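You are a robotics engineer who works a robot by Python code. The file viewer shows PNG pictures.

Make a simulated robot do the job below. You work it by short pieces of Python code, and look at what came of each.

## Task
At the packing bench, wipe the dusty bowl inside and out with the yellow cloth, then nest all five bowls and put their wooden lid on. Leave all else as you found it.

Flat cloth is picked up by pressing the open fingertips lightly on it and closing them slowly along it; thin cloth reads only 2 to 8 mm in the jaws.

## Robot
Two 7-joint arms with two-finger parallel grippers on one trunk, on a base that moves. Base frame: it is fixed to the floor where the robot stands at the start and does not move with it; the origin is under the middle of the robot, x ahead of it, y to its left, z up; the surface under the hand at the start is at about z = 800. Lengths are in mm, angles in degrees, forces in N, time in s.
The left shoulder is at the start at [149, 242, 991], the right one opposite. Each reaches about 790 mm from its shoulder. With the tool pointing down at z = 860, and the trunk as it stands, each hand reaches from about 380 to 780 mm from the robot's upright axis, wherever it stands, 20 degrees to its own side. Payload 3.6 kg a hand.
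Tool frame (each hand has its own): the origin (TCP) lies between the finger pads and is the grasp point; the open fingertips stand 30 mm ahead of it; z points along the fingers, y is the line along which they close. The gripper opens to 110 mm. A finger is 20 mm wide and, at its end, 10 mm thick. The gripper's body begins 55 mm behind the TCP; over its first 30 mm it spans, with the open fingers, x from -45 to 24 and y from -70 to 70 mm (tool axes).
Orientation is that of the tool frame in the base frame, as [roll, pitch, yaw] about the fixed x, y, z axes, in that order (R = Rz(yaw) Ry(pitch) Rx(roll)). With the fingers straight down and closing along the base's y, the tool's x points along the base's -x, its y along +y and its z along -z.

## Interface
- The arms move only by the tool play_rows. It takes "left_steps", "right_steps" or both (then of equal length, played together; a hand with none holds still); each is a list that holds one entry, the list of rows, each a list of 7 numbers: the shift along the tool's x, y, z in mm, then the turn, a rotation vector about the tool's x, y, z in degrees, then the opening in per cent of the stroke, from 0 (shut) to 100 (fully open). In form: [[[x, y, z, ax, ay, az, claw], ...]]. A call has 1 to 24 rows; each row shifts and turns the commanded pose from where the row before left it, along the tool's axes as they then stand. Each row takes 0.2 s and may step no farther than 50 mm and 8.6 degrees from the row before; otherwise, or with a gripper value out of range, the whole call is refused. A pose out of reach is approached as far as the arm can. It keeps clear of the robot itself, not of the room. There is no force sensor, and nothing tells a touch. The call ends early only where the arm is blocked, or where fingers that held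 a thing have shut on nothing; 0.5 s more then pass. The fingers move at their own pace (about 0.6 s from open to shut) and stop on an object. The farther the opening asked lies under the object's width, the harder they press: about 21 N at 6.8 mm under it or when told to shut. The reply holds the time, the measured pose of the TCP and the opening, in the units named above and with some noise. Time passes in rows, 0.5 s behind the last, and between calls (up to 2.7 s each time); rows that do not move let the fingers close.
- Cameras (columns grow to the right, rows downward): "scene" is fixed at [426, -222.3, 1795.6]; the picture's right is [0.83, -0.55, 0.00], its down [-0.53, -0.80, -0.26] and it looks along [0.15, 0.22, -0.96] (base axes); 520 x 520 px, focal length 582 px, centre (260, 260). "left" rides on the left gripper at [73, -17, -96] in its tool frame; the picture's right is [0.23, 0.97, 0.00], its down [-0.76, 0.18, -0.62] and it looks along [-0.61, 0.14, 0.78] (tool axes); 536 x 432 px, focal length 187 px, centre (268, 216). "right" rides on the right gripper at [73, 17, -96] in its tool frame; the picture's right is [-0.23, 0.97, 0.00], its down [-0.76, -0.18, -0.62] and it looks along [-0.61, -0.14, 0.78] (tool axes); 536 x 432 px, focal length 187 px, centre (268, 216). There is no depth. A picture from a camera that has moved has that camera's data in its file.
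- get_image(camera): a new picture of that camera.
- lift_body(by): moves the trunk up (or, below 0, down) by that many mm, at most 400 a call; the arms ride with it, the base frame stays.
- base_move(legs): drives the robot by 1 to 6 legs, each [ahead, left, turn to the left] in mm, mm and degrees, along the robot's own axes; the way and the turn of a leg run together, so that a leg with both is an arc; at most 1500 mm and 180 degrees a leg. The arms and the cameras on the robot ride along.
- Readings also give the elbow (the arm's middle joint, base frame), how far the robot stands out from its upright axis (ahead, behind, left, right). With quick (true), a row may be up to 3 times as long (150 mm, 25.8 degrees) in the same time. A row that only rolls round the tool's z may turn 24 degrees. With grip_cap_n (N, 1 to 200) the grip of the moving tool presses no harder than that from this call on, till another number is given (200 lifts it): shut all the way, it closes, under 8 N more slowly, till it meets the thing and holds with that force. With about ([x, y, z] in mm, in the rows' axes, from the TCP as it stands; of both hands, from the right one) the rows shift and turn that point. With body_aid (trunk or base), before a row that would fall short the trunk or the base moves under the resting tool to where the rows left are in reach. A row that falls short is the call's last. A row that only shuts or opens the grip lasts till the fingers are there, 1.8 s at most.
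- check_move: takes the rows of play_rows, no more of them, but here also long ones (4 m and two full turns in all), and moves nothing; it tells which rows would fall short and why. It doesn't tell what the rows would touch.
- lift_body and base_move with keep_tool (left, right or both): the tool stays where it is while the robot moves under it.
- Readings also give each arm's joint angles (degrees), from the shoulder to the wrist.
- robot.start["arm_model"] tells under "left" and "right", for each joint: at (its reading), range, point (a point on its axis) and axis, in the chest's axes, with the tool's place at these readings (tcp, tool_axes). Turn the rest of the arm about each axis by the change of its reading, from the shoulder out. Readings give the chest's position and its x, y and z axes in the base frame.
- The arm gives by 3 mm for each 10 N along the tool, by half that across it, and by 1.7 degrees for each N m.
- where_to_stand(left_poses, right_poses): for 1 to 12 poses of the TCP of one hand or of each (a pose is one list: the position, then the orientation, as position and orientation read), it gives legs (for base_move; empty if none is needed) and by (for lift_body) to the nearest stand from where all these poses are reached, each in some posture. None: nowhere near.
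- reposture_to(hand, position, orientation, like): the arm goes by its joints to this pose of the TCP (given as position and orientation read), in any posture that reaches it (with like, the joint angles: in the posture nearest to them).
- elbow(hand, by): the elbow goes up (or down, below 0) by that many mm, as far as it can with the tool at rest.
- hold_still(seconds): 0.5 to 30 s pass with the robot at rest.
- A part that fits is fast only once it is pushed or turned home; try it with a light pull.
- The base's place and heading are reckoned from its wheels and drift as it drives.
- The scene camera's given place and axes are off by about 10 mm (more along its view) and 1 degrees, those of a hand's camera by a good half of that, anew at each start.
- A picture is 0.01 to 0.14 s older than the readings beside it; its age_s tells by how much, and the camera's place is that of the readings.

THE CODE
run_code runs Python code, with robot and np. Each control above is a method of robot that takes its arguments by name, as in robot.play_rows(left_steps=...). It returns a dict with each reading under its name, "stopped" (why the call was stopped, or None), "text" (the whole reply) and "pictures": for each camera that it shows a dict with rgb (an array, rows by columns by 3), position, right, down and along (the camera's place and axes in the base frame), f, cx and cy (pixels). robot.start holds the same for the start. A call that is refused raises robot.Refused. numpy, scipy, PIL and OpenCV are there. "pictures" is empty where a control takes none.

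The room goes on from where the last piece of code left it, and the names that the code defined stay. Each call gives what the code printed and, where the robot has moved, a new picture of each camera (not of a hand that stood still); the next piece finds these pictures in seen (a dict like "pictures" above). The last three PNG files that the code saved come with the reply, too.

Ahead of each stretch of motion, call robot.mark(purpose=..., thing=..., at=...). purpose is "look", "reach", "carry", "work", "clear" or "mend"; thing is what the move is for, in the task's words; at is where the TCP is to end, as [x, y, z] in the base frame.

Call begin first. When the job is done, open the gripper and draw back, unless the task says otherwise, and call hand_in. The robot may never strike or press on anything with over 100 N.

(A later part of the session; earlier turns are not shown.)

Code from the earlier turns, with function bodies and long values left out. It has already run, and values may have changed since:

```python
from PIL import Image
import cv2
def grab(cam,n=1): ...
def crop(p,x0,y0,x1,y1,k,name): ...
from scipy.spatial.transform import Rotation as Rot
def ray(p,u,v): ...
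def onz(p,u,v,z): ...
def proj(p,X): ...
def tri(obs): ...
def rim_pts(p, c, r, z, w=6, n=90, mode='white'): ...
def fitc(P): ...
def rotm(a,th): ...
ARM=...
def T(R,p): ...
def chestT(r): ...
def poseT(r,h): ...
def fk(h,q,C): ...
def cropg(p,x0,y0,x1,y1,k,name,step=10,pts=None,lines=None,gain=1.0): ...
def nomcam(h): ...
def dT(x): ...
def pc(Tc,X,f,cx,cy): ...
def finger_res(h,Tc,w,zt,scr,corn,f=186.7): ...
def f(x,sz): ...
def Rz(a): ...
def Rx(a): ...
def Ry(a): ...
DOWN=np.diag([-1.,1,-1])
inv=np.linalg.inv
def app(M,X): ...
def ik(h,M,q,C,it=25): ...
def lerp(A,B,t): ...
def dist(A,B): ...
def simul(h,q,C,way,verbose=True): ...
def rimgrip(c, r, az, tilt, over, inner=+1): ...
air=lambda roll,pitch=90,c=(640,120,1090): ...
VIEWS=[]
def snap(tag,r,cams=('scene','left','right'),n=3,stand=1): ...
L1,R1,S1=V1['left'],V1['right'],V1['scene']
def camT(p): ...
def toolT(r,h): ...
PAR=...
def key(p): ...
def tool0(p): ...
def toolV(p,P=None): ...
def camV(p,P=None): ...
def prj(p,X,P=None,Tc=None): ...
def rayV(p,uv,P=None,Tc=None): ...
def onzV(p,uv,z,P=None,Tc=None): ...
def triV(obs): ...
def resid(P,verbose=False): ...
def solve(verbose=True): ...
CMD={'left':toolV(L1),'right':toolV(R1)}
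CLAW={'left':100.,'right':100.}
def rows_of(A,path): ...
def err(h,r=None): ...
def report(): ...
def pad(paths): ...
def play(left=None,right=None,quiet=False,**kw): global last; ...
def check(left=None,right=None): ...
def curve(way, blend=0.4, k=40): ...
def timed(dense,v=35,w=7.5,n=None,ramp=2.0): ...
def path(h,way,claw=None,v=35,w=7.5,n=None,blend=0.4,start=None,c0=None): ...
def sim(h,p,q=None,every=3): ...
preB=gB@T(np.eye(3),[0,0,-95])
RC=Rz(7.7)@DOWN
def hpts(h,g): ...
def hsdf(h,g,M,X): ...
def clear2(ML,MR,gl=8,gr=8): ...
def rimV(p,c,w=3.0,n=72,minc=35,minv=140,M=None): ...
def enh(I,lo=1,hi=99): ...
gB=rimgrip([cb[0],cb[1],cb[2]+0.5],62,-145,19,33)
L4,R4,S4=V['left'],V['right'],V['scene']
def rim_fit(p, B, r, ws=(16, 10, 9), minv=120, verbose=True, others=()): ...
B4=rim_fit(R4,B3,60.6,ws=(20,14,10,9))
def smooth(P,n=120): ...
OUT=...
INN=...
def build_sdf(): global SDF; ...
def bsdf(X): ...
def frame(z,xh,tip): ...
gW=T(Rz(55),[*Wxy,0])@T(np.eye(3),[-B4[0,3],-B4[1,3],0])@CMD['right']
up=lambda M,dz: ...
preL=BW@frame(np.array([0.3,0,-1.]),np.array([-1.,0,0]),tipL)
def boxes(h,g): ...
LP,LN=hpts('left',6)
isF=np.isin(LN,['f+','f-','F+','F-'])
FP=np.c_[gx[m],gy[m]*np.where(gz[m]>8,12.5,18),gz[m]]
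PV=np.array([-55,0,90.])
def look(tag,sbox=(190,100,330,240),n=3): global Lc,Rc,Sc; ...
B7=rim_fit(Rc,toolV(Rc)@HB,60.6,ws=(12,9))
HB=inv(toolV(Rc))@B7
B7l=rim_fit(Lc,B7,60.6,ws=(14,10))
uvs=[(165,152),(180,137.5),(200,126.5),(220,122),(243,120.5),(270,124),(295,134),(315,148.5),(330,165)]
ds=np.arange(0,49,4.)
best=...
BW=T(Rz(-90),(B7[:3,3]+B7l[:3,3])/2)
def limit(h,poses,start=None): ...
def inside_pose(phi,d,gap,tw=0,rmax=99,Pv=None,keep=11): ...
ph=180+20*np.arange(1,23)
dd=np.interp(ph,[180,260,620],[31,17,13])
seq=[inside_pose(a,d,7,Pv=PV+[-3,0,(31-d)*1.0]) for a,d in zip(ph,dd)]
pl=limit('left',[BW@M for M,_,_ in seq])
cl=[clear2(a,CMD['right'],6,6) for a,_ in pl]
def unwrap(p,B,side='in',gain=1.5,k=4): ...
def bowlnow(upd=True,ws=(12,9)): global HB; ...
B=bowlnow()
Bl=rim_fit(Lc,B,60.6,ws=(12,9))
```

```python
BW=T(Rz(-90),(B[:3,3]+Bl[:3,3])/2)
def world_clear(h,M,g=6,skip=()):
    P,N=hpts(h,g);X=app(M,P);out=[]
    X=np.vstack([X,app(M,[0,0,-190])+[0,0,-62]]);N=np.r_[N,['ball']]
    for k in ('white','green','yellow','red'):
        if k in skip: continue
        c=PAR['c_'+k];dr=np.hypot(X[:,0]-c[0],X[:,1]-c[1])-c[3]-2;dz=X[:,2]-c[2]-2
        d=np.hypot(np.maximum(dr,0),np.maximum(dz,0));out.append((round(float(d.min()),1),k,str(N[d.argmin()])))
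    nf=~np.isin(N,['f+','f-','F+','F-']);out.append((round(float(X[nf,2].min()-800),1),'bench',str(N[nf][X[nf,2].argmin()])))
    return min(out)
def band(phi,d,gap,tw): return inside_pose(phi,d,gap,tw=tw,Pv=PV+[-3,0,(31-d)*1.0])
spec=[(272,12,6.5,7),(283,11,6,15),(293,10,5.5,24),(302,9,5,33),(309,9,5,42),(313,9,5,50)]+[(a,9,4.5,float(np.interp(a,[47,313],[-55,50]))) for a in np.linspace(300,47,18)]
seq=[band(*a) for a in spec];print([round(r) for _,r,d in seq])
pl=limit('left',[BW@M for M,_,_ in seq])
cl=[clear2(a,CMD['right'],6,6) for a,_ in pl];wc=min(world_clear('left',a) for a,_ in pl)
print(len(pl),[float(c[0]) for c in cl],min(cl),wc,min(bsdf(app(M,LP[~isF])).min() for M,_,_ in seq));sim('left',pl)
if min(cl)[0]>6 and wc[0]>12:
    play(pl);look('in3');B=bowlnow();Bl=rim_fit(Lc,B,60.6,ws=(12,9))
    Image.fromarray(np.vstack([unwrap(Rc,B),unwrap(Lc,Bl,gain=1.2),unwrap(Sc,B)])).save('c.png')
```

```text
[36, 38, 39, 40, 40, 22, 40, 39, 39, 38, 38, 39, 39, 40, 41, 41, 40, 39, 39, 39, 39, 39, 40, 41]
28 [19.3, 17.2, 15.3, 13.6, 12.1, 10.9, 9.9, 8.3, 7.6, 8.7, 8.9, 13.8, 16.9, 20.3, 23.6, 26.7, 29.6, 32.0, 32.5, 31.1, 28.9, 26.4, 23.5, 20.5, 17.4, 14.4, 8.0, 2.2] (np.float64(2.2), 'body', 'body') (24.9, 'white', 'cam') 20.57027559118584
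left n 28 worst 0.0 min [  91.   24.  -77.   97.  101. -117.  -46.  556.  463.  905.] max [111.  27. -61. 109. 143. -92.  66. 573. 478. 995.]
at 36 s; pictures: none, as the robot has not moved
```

```python
spec=[(272,12,6.5,7),(283,11,6,14),(293,10,5.5,21),(301,9,5,28),(306,9,5,35)]+[(a,9,4.5,float(np.interp(a,[56,90,270,306],[-42,-42,42,38]))) for a in np.linspace(296,56,17)]
seq=[band(*a) for a in spec];print([round(r) for _,r,d in seq])
pl=limit('left',[BW@M for M,_,_ in seq])
cl=[clear2(a,CMD['right'],6,6) for a,_ in pl];wc=min(world_clear('left',a) for a,_ in pl)
print(len(pl),[float(c[0]) for c in cl],min(cl),wc)
if min(cl)[0]>6 and wc[0]>12:
    play(pl);look('in3');B=bowlnow();Bl=rim_fit(Lc,B,60.6,ws=(12,9))
    Image.fromarray(np.vstack([unwrap(Rc,B),unwrap(Lc,Bl,gain=1.2),unwrap(Sc,B)])).save('c.png')
```

```text
[36, 38, 39, 40, 40, 40, 39, 39, 39, 39, 39, 40, 40, 41, 40, 40, 39, 39, 39, 39, 39, 40]
29 [19.3, 15.4, 12.3, 10.1, 9.2, 11.4, 14.8, 18.0, 21.0, 24.0, 25.3, 26.8, 28.1, 29.5, 30.6, 31.8, 32.7, 32.8, 31.6, 30.6, 29.3, 28.1, 26.6, 25.3, 22.4, 19.4, 16.4, 13.1, 9.9] (np.float64(9.2), 'motor', 'body') (31.8, 'white', 'cam')
STOPPED in chunk 15 t: 44.0
left_position: [692.1, 123.9, 867.0]
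left_orientation: [146.1, 11.8, 40.4]
left_opening: 4.9
left_joint angles: [78.3, 15.5, -42.8, 108.7, 101.7, -117.5, -27.7]
left_elbow: [543.9, 423.8, 842.6]
right_position: [663.9, 66.3, 848.1]
right_orientation: [160.9, -0.2, 179.6]
right_opening: 5.7
right_joint angles: [106.5, 31.7, -77.3, 106.2, -116.3, 99.1, -135.7]
right_elbow: [559.2, -260.4, 974.5]
left joints allow a turn about the tool's z of: [160.0, -200.0]
trunk travel left (down, up): [-113.0, 650.0]
robot x, y, heading: [131.8, 118.0, -0.0]
stands out: [605.0, 314.0, 375.0, 446.0]
chest position: [258.7, 119.7, 997.4]
chest axes: [[0.9317, 0.0017, -0.3633], [-0.0021, 1.0, -0.0009], [0.3633, 0.0017, 0.9317]]
stopped in row 14 (left hand): the arm was blocked; the commanded pose is now the measured one
left [692.1 123.9 867. ] open 4.9 err [1.5 4.6 3.6] [ 0.2 -0.2  0.5] q [  78.   16.  -43.  109.  102. -118.  -28.] elb [544. 424. 843.]
right [663.9  66.3 848.1] open 5.7 err [ 1.2 -0.3 -0.4] [ 0.1  0.2 -0.4] q [ 106.   32.  -77.  106. -116.   99. -136.] elb [ 559. -260.  974.]
t 44.0 chest [258.7, 119.7, 997.4] stopped stopped in row 14 (left hand): the arm was blocked; the commanded pose is now the measured one
rim [47] med 0.08 centre [666.4 126.3 846. ] axis [0.016, 0.009, 1.0]
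in hand: shift [-0.6 -0.1  0.3] turn [-0.2  0.5  0.7] TCP in bowl [60.5 -2.   1. ] tool z [-0.336, 0.012, -0.942]
rim [21] med 0.1 centre [665.4 124.2 849.5] axis [-0.005, 0.015, 1.0]
at 45 s; pictures: scene, left, a.png, b.png, c.png
```

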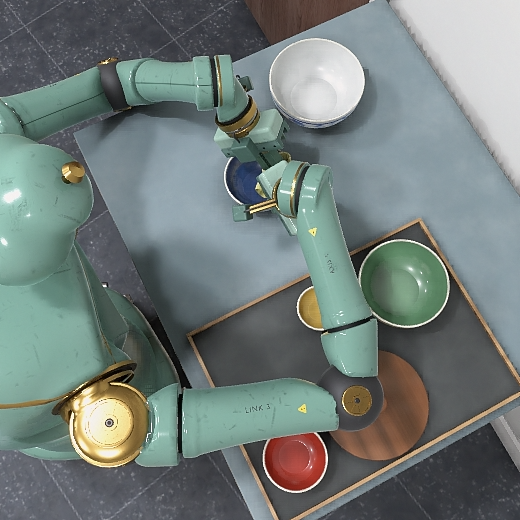

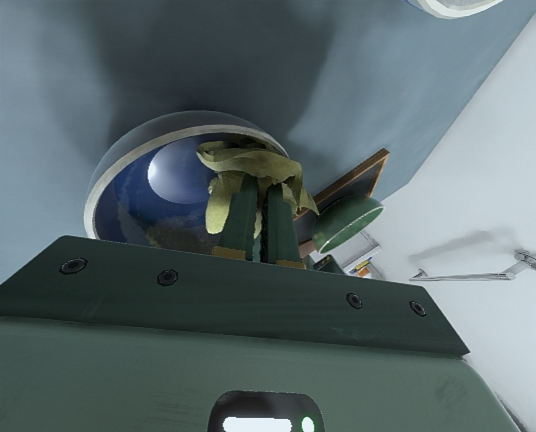

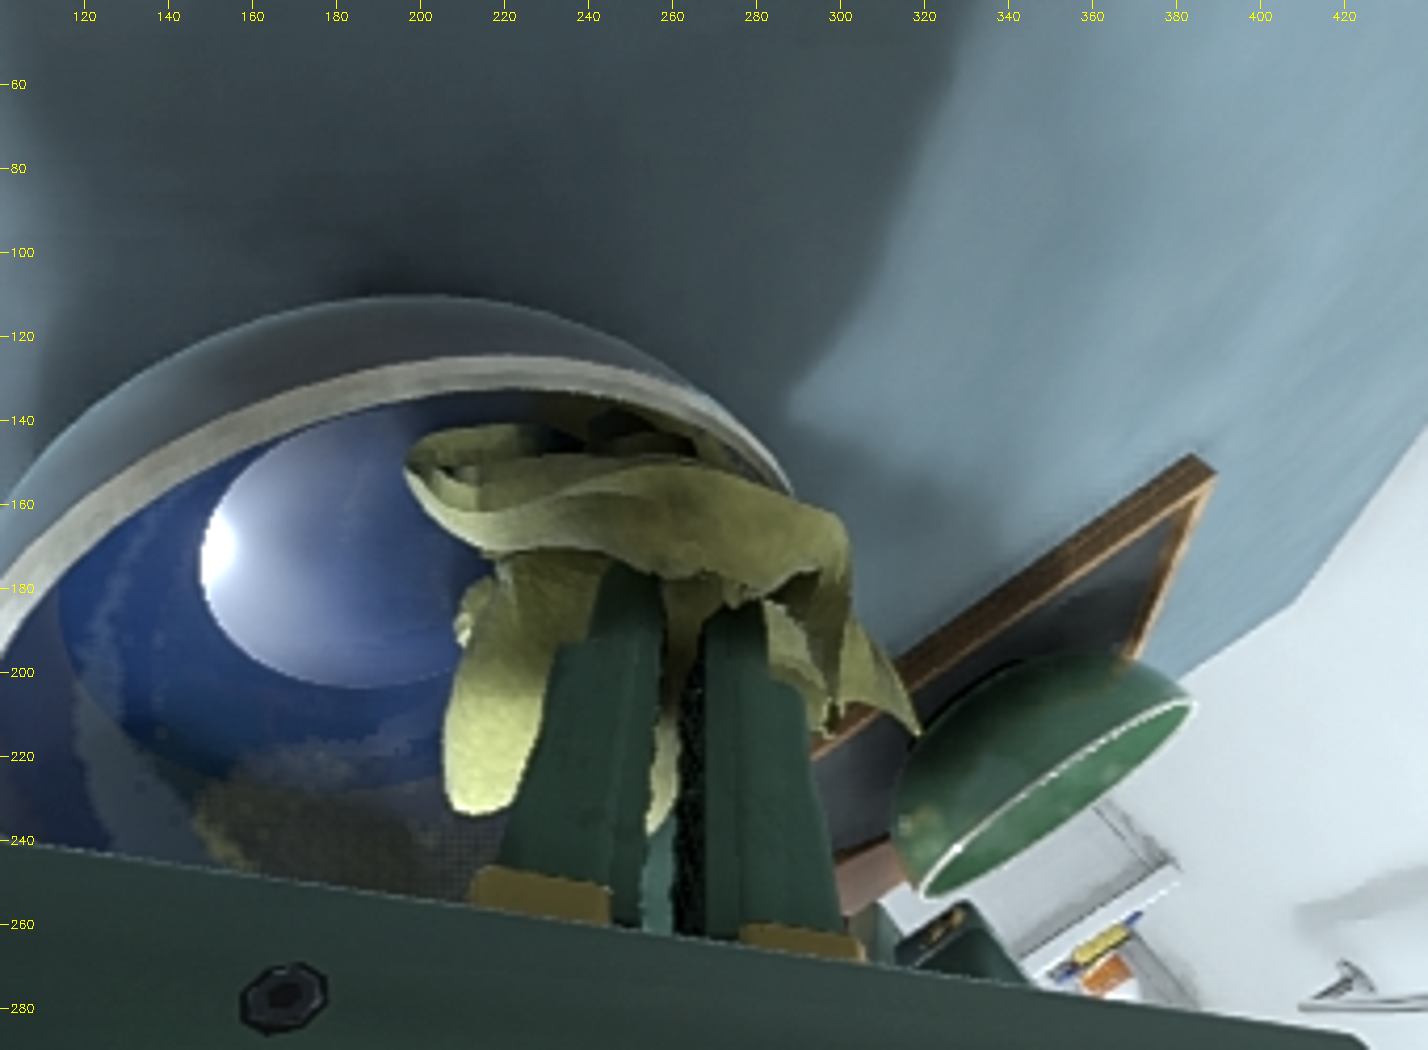

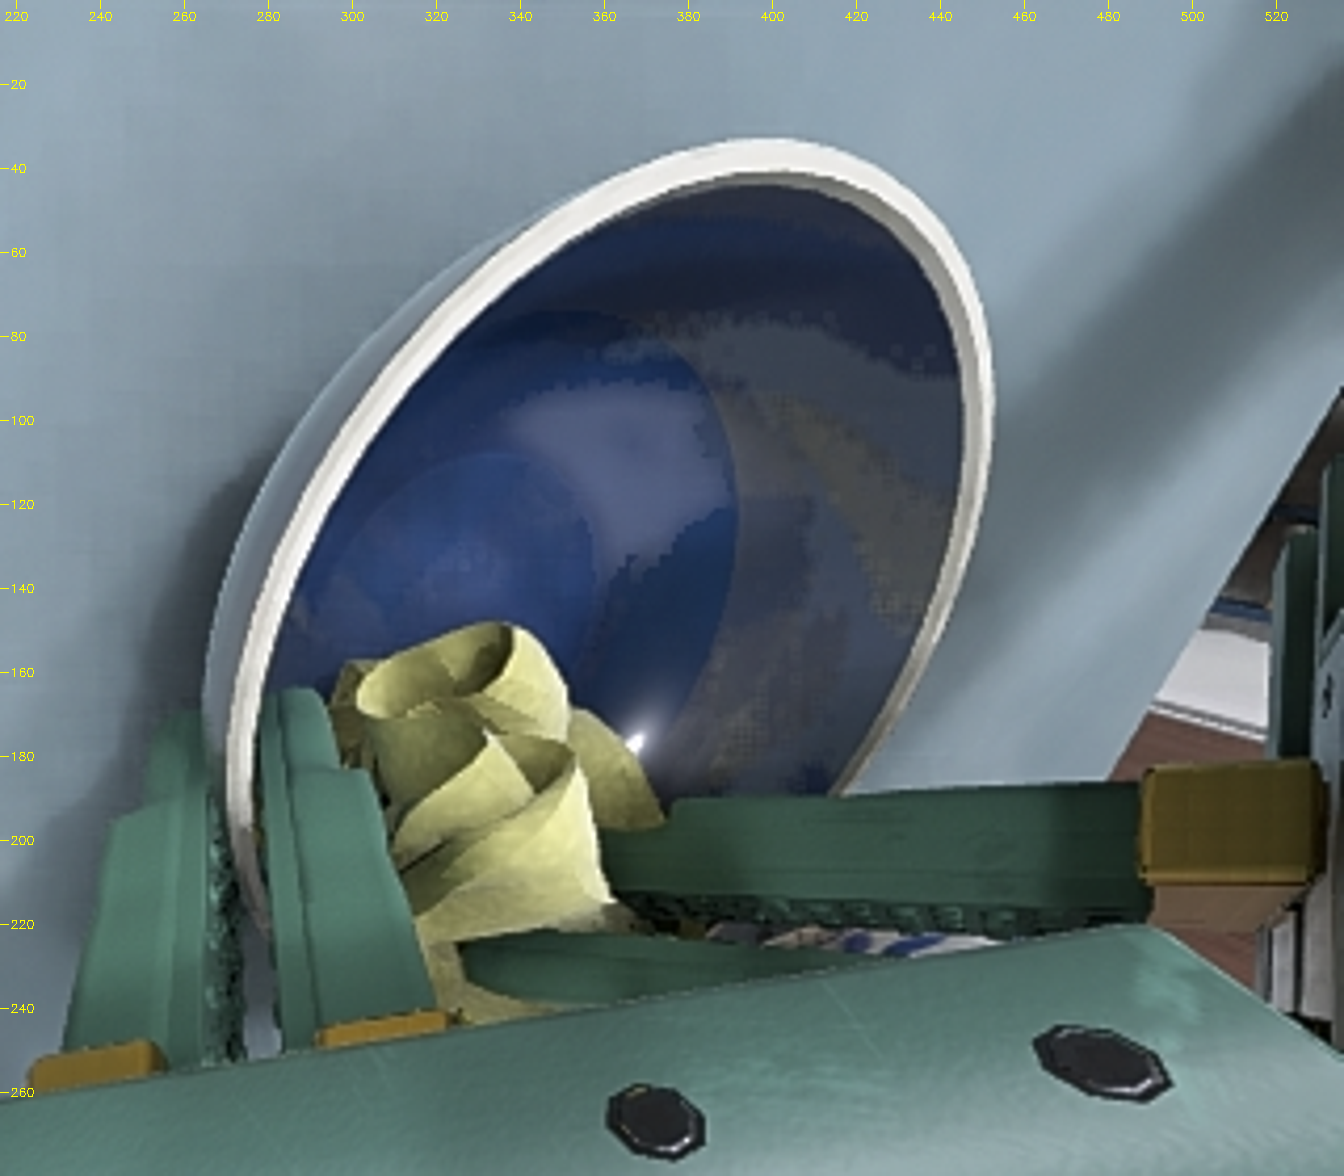

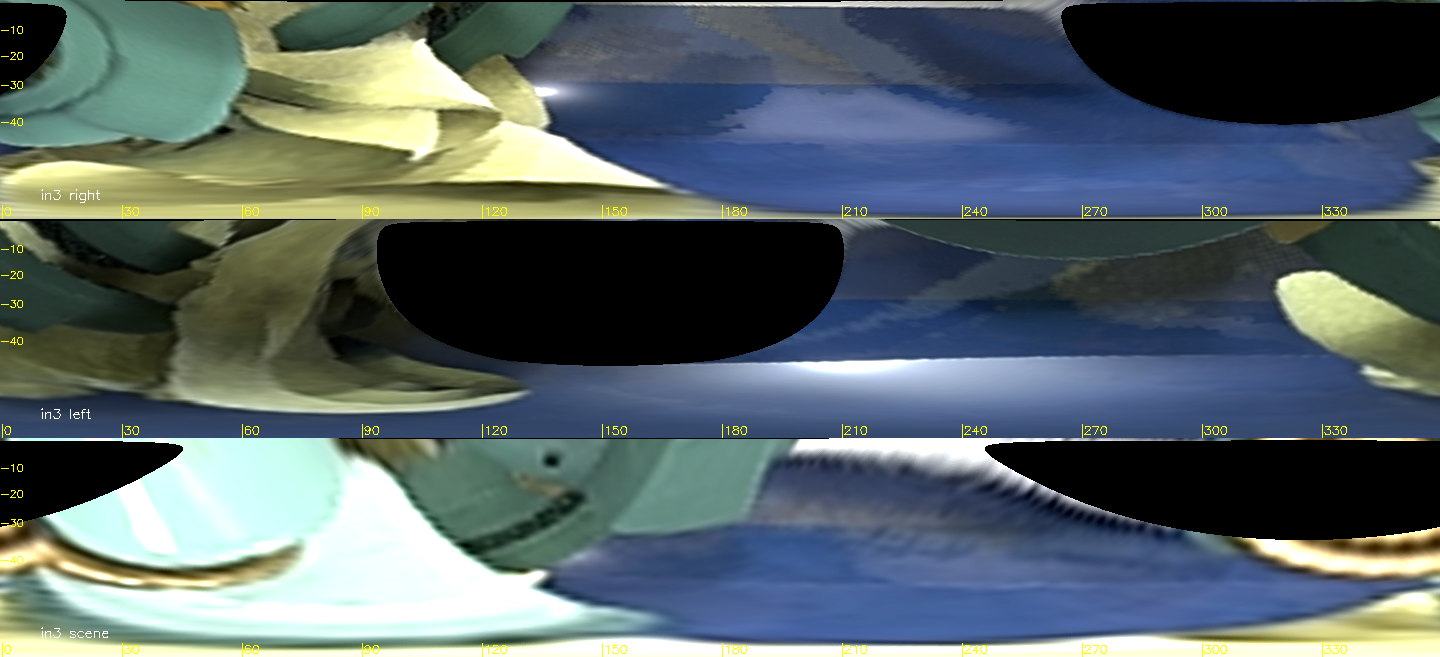

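```python
CMD['left']=tool0(Lc).copy()
robot.mark(purpose='mend',thing='left elbow, clear of the bench edge',at=[float(v) for v in CMD['left'][:3,3]])
last=robot.elbow(hand='left',by=130);print(last['text']);report()
look('elb');B=bowlnow()
LOG=[]
for p in VIEWS:
    if p['cam']=='left' and p['stand']==1:
        r=p['r']
        for h in ('left','right'):
            M,Ps,As=fk(h,r[h+'_joint angles'],chestT(r));sh,el,wr=Ps[1],Ps[3],Ps[5]
            u=(wr-sh)/np.linalg.norm(wr-sh);e=el-sh;e-=u*(e@u);v=np.array([0,0,1.])-u*u[2];v/=np.linalg.norm(v)
            print(p['tag'],h,'swivel',round(np.degrees(np.arcsin(e@v/np.linalg.norm(e)))),np.round(r[h+'_joint angles']),wr.round(),end=' | ')
        print()
```

```text
t: 46.2
left_position: [692.3, 120.3, 866.7]
left_orientation: [146.1, 11.8, 40.3]
left_opening: 4.9
left_joint angles: [105.2, 30.1, -77.2, 108.8, 103.0, -77.9, -35.4]
left_elbow: [559.9, 495.5, 967.0]
right_position: [663.6, 64.7, 848.1]
right_orientation: [160.9, -0.2, 179.6]
right_opening: 5.7
right_joint angles: [106.4, 31.6, -77.4, 106.1, -116.4, 99.0, -135.7]
right_elbow: [557.3, -262.2, 974.7]
trunk travel left (down, up): [-113.0, 650.0]
robot x, y, heading: [132.2, 118.1, -0.0]
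stands out: [605.0, 313.0, 438.0, 446.0]
chest position: [259.2, 119.9, 998.2]
chest axes: [[0.932, 0.0016, -0.3625], [-0.0017, 1.0, 0.0001], [0.3625, 0.0006, 0.932]]
left [692.3 120.3 866.7] open 4.9 err [ 0.4 -2.2 -0.8] [ 0.   0.  -0.1] q [105.  30. -77. 109. 103. -78. -35.] elb [560. 496. 967.]
right [663.6  64.7 848.1] open 5.7 err [ 1.2 -1.2 -0.5] [ 0.1  0.2 -0.4] q [ 106.   32.  -77.  106. -116.   99. -136.] elb [ 557. -262.  975.]
t 46.2 chest [259.2, 119.9, 998.2] stopped None
rim [52] med 0.12 centre [666.5 125.2 847.2] axis [0.004, 0.015, 1.0]
in hand: shift [ 0.1 -0.1 -1.5] turn [ 0.3 -0.7 -0.2] TCP in bowl [59.9 -1.8 -0.7] tool z [-0.342, -0.0, -0.94]
base left swivel 25 [154.  32. -91. 134. 162. -98. 128.] [ 464.  213. 1158.] | base right swivel -2 [ 146.   47.  -72.  121. -100.  144. -149.] [ 494.  -69. 1254.] | 
pre left swivel 29 [142.   1. -99. 106. 144. -89. 133.] [ 527.   55. 1086.] | pre right swivel -10 [ 116.   42.  -74.  103. -126.  108.  -98.] [ 678.  -82. 1113.] | 
down left swivel 28 [ 136.   -1. -104.  109.  134.  -83.  134.] [ 528.   54. 1027.] | down right swivel -10 [ 106.   37.  -77.   96. -132.  100.  -97.] [ 715.  -58. 1025.] | 
press left swivel 28 [ 136.   -1. -104.  109.  134.  -82.  134.] [ 528.   56. 1024.] | press right swivel -10 [ 106.   37.  -77.   97. -132.  100.  -97.] [ 714.  -57. 1027.] | 
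pinch left swivel 28 [ 136.   -1. -104.  109.  134.  -82.  134.] [ 528.   57. 1025.] | pinch right swivel -10 [ 106.   37.  -77.   97. -132.  100.  -97.] [ 714.  -57. 1027.] | 
carry left swivel -17 [ 113.   28.  -64.  100.  144. -124.   29.] [ 661.  243. 1142.] | carry right swivel -10 [ 107.   32.  -77.  106. -116.   99. -136.] [ 662.    3. 1031.] | 
carry2 left swivel -17 [ 113.   28.  -64.  100.  144. -124.   29.] [ 661.  243. 1142.] | carry2 right swivel -10 [ 107.   32.  -77.  106. -116.   99. -136.] [ 662.    3. 1031.] | 
in0 left swivel -29 [  90.   24.  -58.  106.  117. -111.   20.] [ 660.  221. 1019.] | in0 right swivel -9 [ 107.   32.  -78.  106. -116.   99. -136.] [ 662.    4. 1028.] | 
in1 left swivel -23 [  96.   23.  -65.  103.  124. -116.   25.] [ 664.  207. 1028.] | in1 right swivel -10 [ 106.   31.  -78.  106. -116.   99. -136.] [ 662.    5. 1027.] | 
in2 left swivel -23 [  97.   23.  -64.   99.  139. -115.   26.] [ 685.  215. 1031.] | in2 right swivel -10 [ 107.   32.  -77.  106. -116.   99. -136.] [ 662.    4. 1028.] | 
in3 left swivel -47 [  78.   16.  -43.  109.  102. -118.  -28.] [ 648.  225. 1022.] | in3 right swivel -10 [ 106.   32.  -77.  106. -116.   99. -136.] [ 663.    3. 1028.] | 
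elb left swivel -10 [105.  30. -77. 109. 103. -78. -35.] [ 648.  223. 1022.] | elb right swivel -10 [ 106.   32.  -77.  106. -116.   99. -136.] [ 664.    4. 1027.] |
at 46 s; pictures: scene, a.png, b.png, c.png
```

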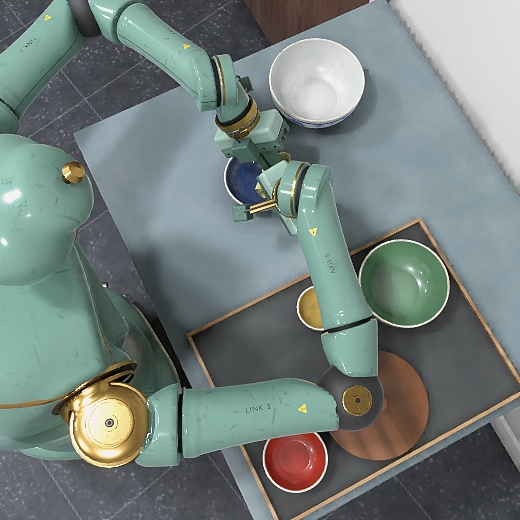

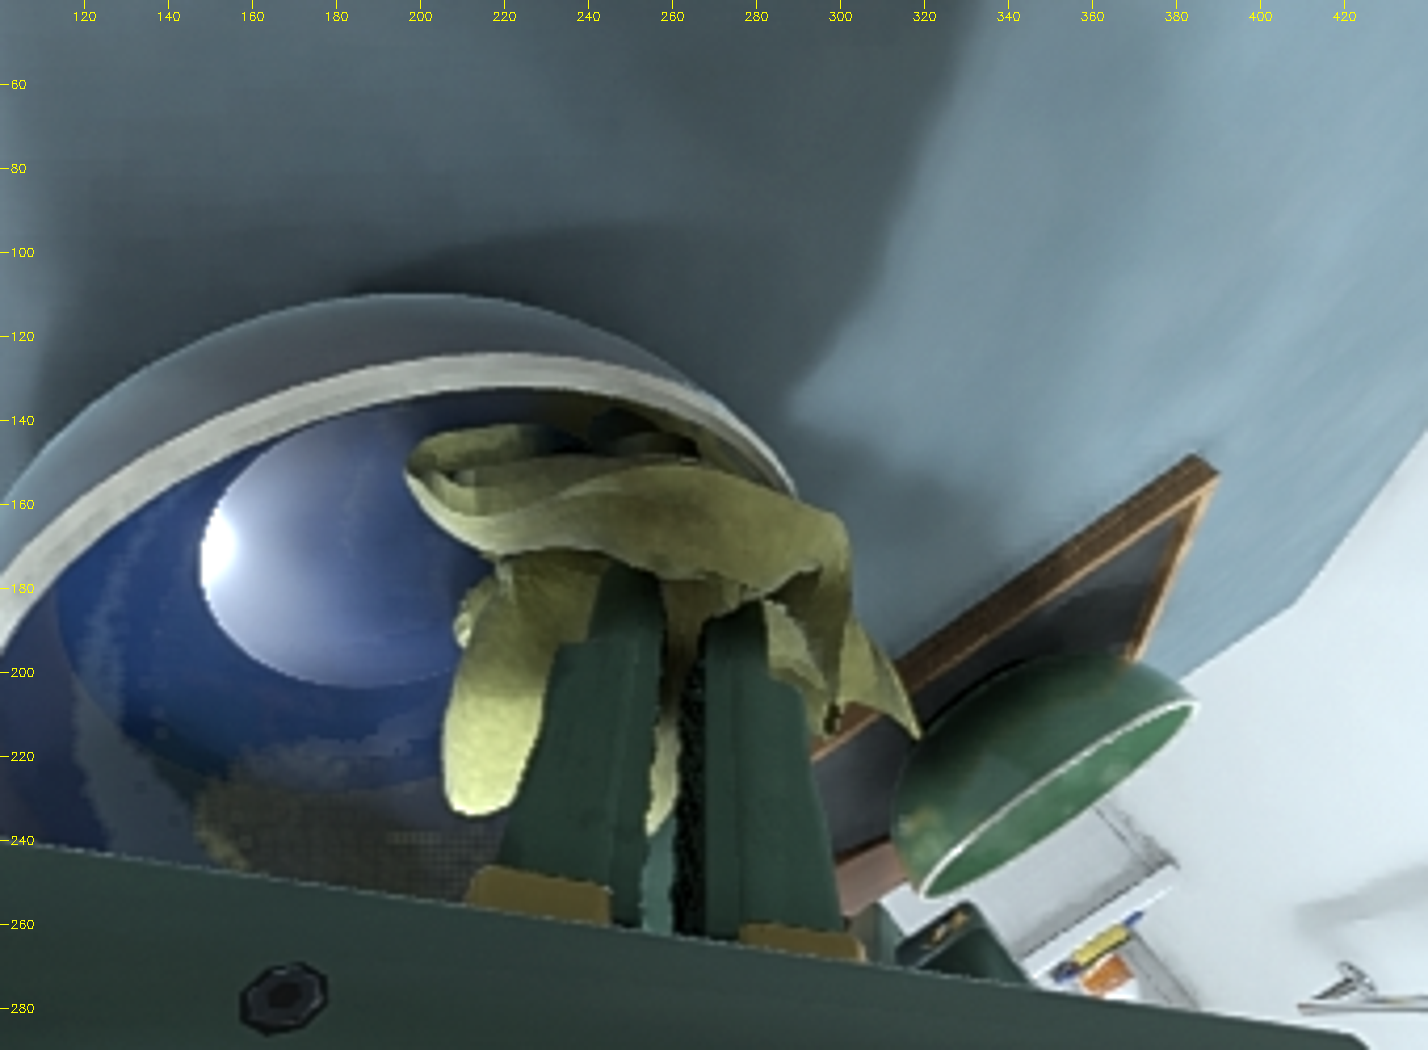

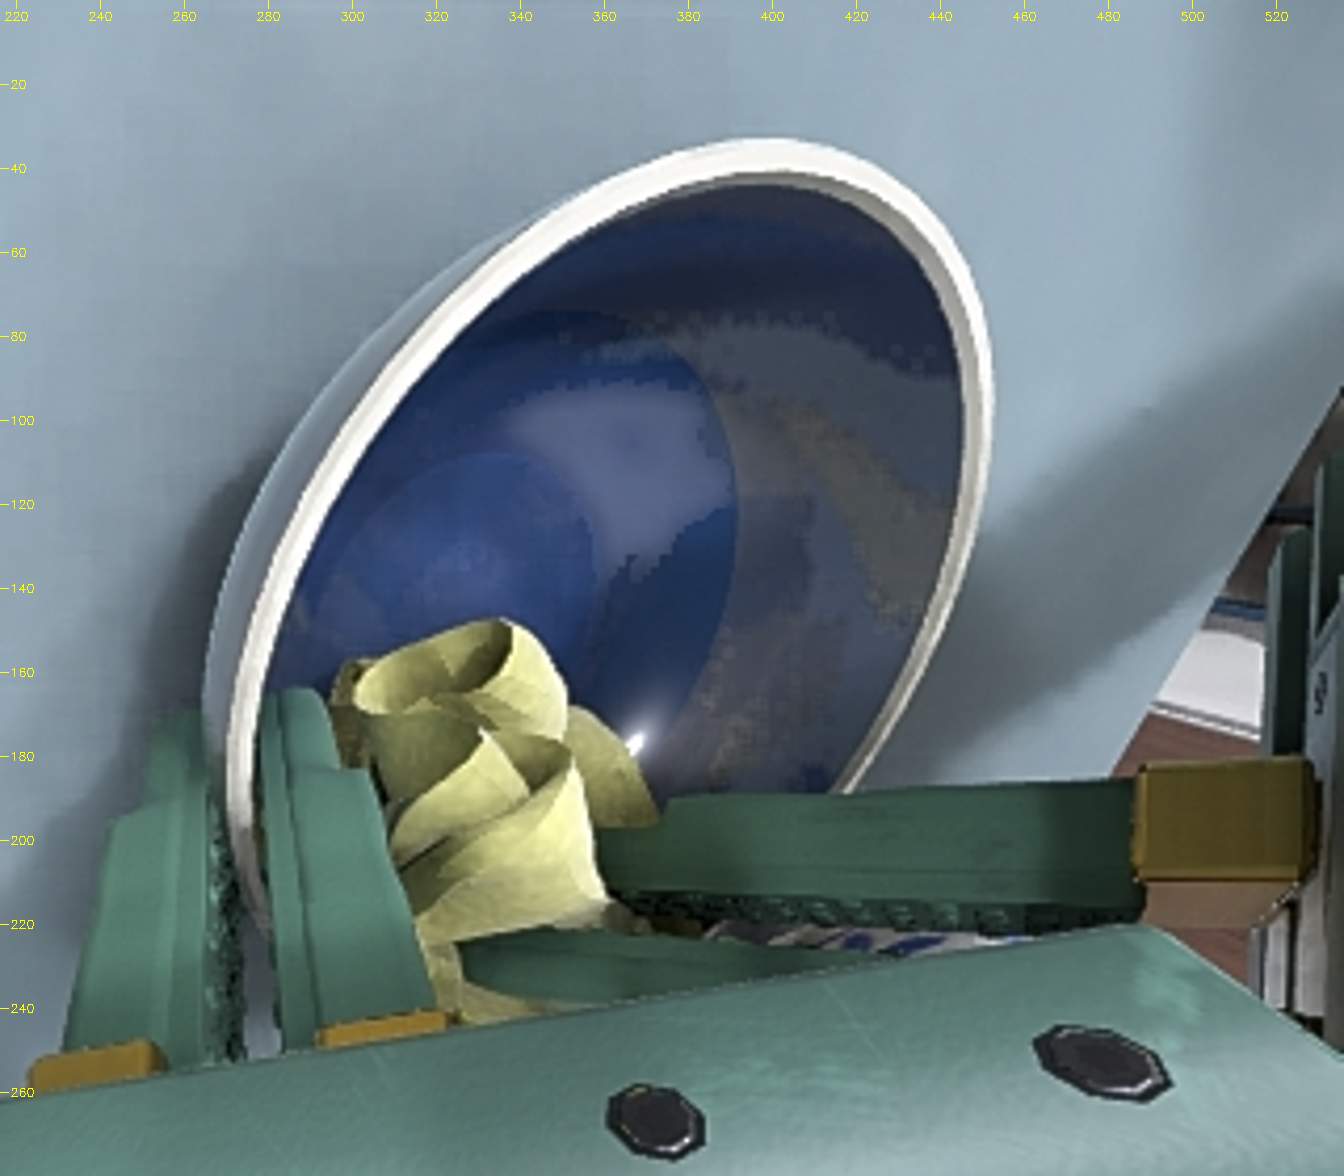

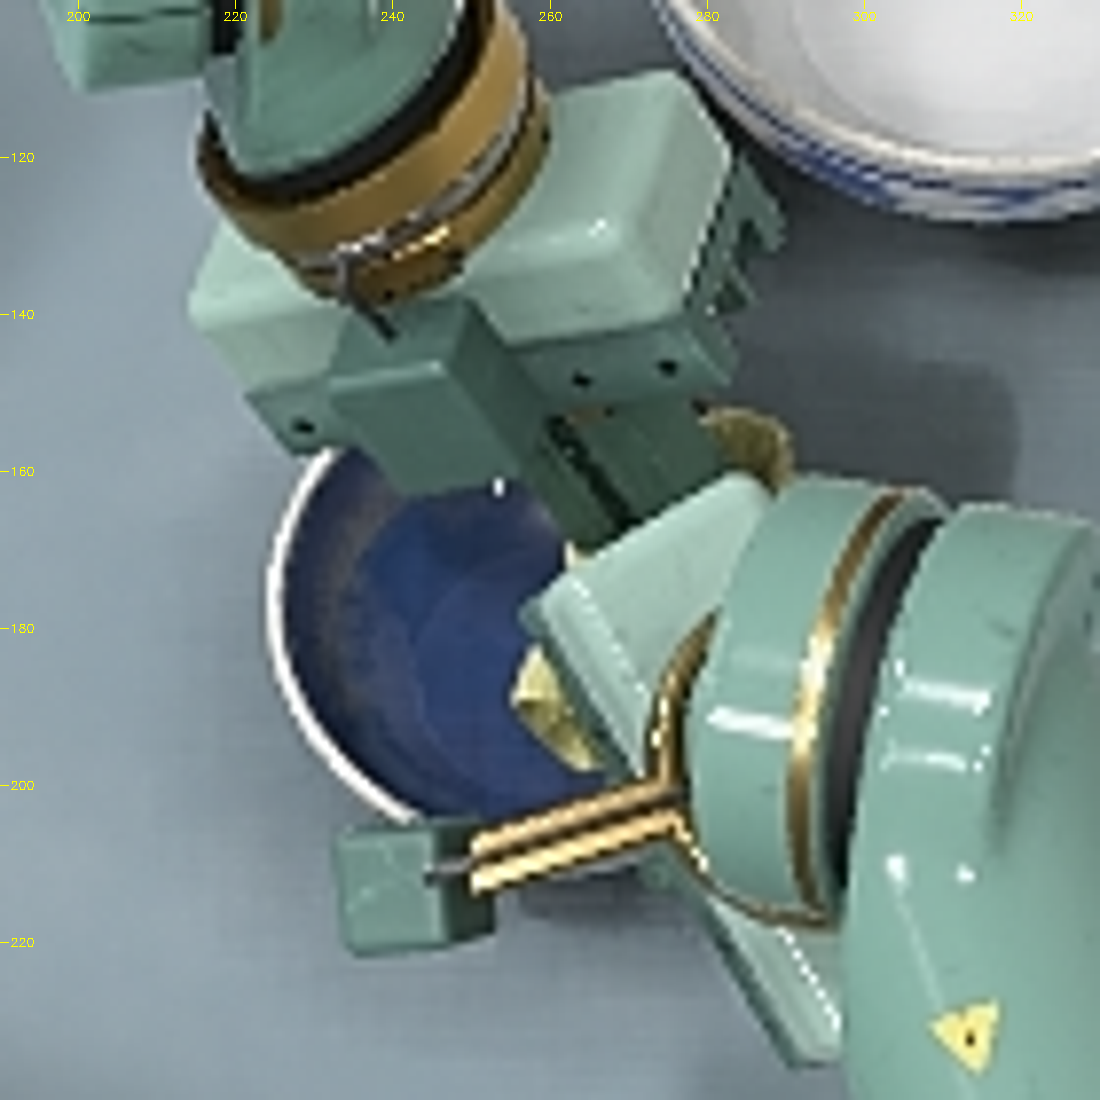

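```python
WJ=np.ones(7)
def ik(h,M,q,C,it=8):
    m=ARM[h];q=np.array(q,float)
    for k in range(it):
        F,Ps,As=fk(h,q,C)
        e=np.r_[(M[:3,3]-F[:3,3])/300,Rot.from_matrix(M[:3,:3]@F[:3,:3].T).as_rotvec()]
        if np.abs(e).max()<1e-4: break
        J=np.r_[np.cross(As,F[:3,3]-Ps).T/300,As.T];w=WJ.copy()
        for _ in range(2):
            dq=w*(J.T@np.linalg.solve((J*w)@J.T+1e-4*np.eye(6),e))
            bad=((q+np.degrees(dq)>m['hi']-1)&(q>m['hi']-1.5))|((q+np.degrees(dq)<m['lo']+1)&(q<m['lo']+1.5))
            if not bad.any(): break
            w[bad]=0
        n=np.abs(dq).max()
        if n>0.06: dq*=0.06/n
        q=np.clip(q+np.degrees(dq),m['lo']+1,m['hi']-1)
    F,Ps,As=fk(h,q,C)
    return q,np.linalg.norm(M[:3,3]-F[:3,3]),np.degrees(Rot.from_matrix(M[:3,:3]@F[:3,:3].T).magnitude()),Ps[3]
getr=lambda tag:[p for p in VIEWS if p['tag']==tag][0]['r']
print(sim('left',pl,getr('in2')['left_joint angles']),getr('in3')['left_joint angles'])
p_=path('left',[T(RC,[530,75,935]),T(Rz(-35)@DOWN,[570,215,965]),preL],v=30,w=7.5,start=T(RC,[530,54,831]))
print(sim('left',p_,getr('pinch')['left_joint angles']),getr('carry')['left_joint angles'])
p_=path('right',[up(gB,45),up(gW,45),up(gW,8)],v=24,w=6,start=gB)
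print(sim('right',p_,getr('pinch')['right_joint angles']),getr('carry')['right_joint angles'])
p_=path('right',[preB],start=toolV(R1))
print(sim('right',p_,getr('base')['right_joint angles']),getr('pre')['right_joint angles'])
```

```text
left n 29 worst 0.0 min [  77.   15.  -72.   97.  101. -128.  -28.  543.  423.  838.] max [106.  25. -43. 109. 143. -98.  60. 574. 471. 973.]
[  77.3   14.8  -42.6  108.7  101.1 -117.5  -28.3] [78.3, 15.5, -42.8, 108.7, 101.7, -117.5, -27.7]
left n 19 worst 0.0 min [ 113.   -1. -103.   99.  135. -124.   28.  534.  330. 1014.] max [ 145.   31.  -65.  115.  154.  -83.  134.  565.  500. 1162.]
[ 113.3   27.5  -64.6   99.4  144.4 -123.8   28.3] [113.1, 27.6, -64.2, 100.1, 144.4, -123.9, 29.0]
right n 14 worst 0.0 min [ 107.   31.  -78.   96. -131.   99. -137.  545. -285.  978.] max [ 111.   37.  -75.  106. -114.  104.  -98.  560. -258.  998.]
[ 107.3   31.5  -77.6  106.1 -115.7   99.2 -136. ] [106.8, 31.6, -77.2, 106.3, -116.1, 99.4, -135.8]
right n 10 worst 0.0 min [ 115.   42.  -73.  103. -127.  108. -147.  467. -333. 1015.] max [ 145.   48.  -72.  121. -101.  142.  -99.  527. -310. 1128.]
[ 114.7   42.1  -72.4  102.6 -127.3  108.2  -98.9] [115.9, 42.0, -73.7, 102.6, -126.4, 107.6, -98.1]
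at 46 s; pictures: none, as the robot has not moved
```

```python
def simq(h,p,q=None,C=None):
    q=last[h+'_joint angles'] if q is None else q;C=chestT(last) if C is None else C;out=[]
    for M,c in p:
        q,e1,e2,el=ik(h,M,q,C,14);out.append((q,max(e1,e2),fk(h,q,C)[1]))
    return out
def arm_clear(Ps):
    X=np.vstack([np.linspace(Ps[1],Ps[3],8),np.linspace(Ps[3],Ps[5],8)]);out=[(X[:,2].min()-812-58,'bench')]
    for k in ('white','green','yellow','red'):
        c=PAR['c_'+k];out.append((np.hypot(np.maximum(np.hypot(X[:,0]-c[0],X[:,1]-c[1])-c[3],0),np.maximum(X[:,2]-c[2],0)).min()-58,k))
    return min(out)
def vet(left=None,right=None,skip=(),show=True):
    P,n=pad({'left':left or [(CMD['left'],CLAW['left'])],'right':right or [(CMD['right'],CLAW['right'])]})
    g=lambda c:max(6,c*1.1)
    hh=min(clear2(a,b,g(ca),g(cb_))+(i,) for i,((a,ca),(b,cb_)) in enumerate(zip(P['left'],P['right'])));ok=hh[0]>6
    if show: print('rows',n,'hand-hand',hh)
    for h,p in (('left',left),('right',right)):
        if not p: continue
        S=simq(h,p);Q=np.array([a[0] for a in S]);e=max(a[1] for a in S);ac=min(arm_clear(a[2]) for a in S);wc=min(world_clear(h,M,g(c),skip) for M,c in p)
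        mg=np.minimum(Q-ARM[h]['lo'],ARM[h]['hi']-Q).min(0)
        if show: print(h,'ik',round(e,1),'margins',mg.round(),'arm',round(ac[0]),ac[1],'hand',wc,'end elbow',S[-1][2][3].round())
        ok=ok and e<1 and ac[0]>12 and wc[0]>6
    return ok
Bl=rim_fit(Lc,B,60.6,ws=(12,9),minv=90);BW=T(Rz(-90),(B[:3,3]+Bl[:3,3])/2)
CMD['left']=lerp(CMD['left'],tool0(Lc),0.7)
TW=lambda a:float(np.interp(a,[56,90,270,306],[-42,-38,30,30]))
seq=[band(a,9,float(np.interp(a,[56,80],[4,2.5])),TW(a)) for a in np.linspace(66,304,20)]
pl=limit('left',[BW@M for M,_,_ in seq])
def after(tag,side='in'):
    global B,Bl
    look(tag);B=bowlnow()
    try: Bl=rim_fit(Lc,B,60.6,ws=(12,9),minv=90)
    except Exception as e: Bl=B
    if np.linalg.norm(Bl[:3,3]-B[:3,3])>7: Bl=B
    Image.fromarray(np.vstack([unwrap(Rc,B),unwrap(Lc,Bl,side,gain=1.2),unwrap(Sc,B,side)])).save('c.png')
if vet(pl):
    robot.mark(purpose='work',thing='the inside of the dusty bowl, with the yellow cloth',at=[float(v) for v in pl[-1][0][:3,3]])
    play(pl);after('in4')
```

```text
rim [37] med 0.16 centre [666.  122.7 849. ] axis [-0.018, 0.012, 1.0]
rows 20 hand-hand (np.float64(6.9), 'motor', 'body', 19)
left ik 0.0 margins [ 45.  47.  51.  35.  15.  65. 139.] arm 101 bench hand (35.7, 'white', 'cam') end elbow [ 564.  484. 1019.]
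left [639.2 116.4 864.3] open 4.9 err [1.8 0.8 0.9] [ 0.2 -0.4 -0.1] q [118.  28. -94. 100. 142. -74.  30.] elb [ 565.  484. 1022.]
right [663.9  65.1 848.3] open 5.7 err [ 1.1 -1.3 -0.2] [-0.2  0.  -0.3] q [ 107.   32.  -78.  106. -116.   99. -136.] elb [ 557. -262.  976.]
t 50.9 chest [259.0, 120.0, 998.5] stopped None
rim [47] med 0.24 centre [665.8 123.3 849.2] axis [0.013, 0.022, 1.0]
in hand: shift [ 0.7 -1.1 -1.3] turn [ 0.1  0.8 -0.5] TCP in bowl [58.4 -1.9 -1.6] tool z [-0.343, 0.014, -0.939]
rim [50] med 0.15 centre [664.4 122.3 848.4] axis [0.01, 0.003, 1.0]
at 51 s; pictures: scene, left, a.png, b.png, c.png
```

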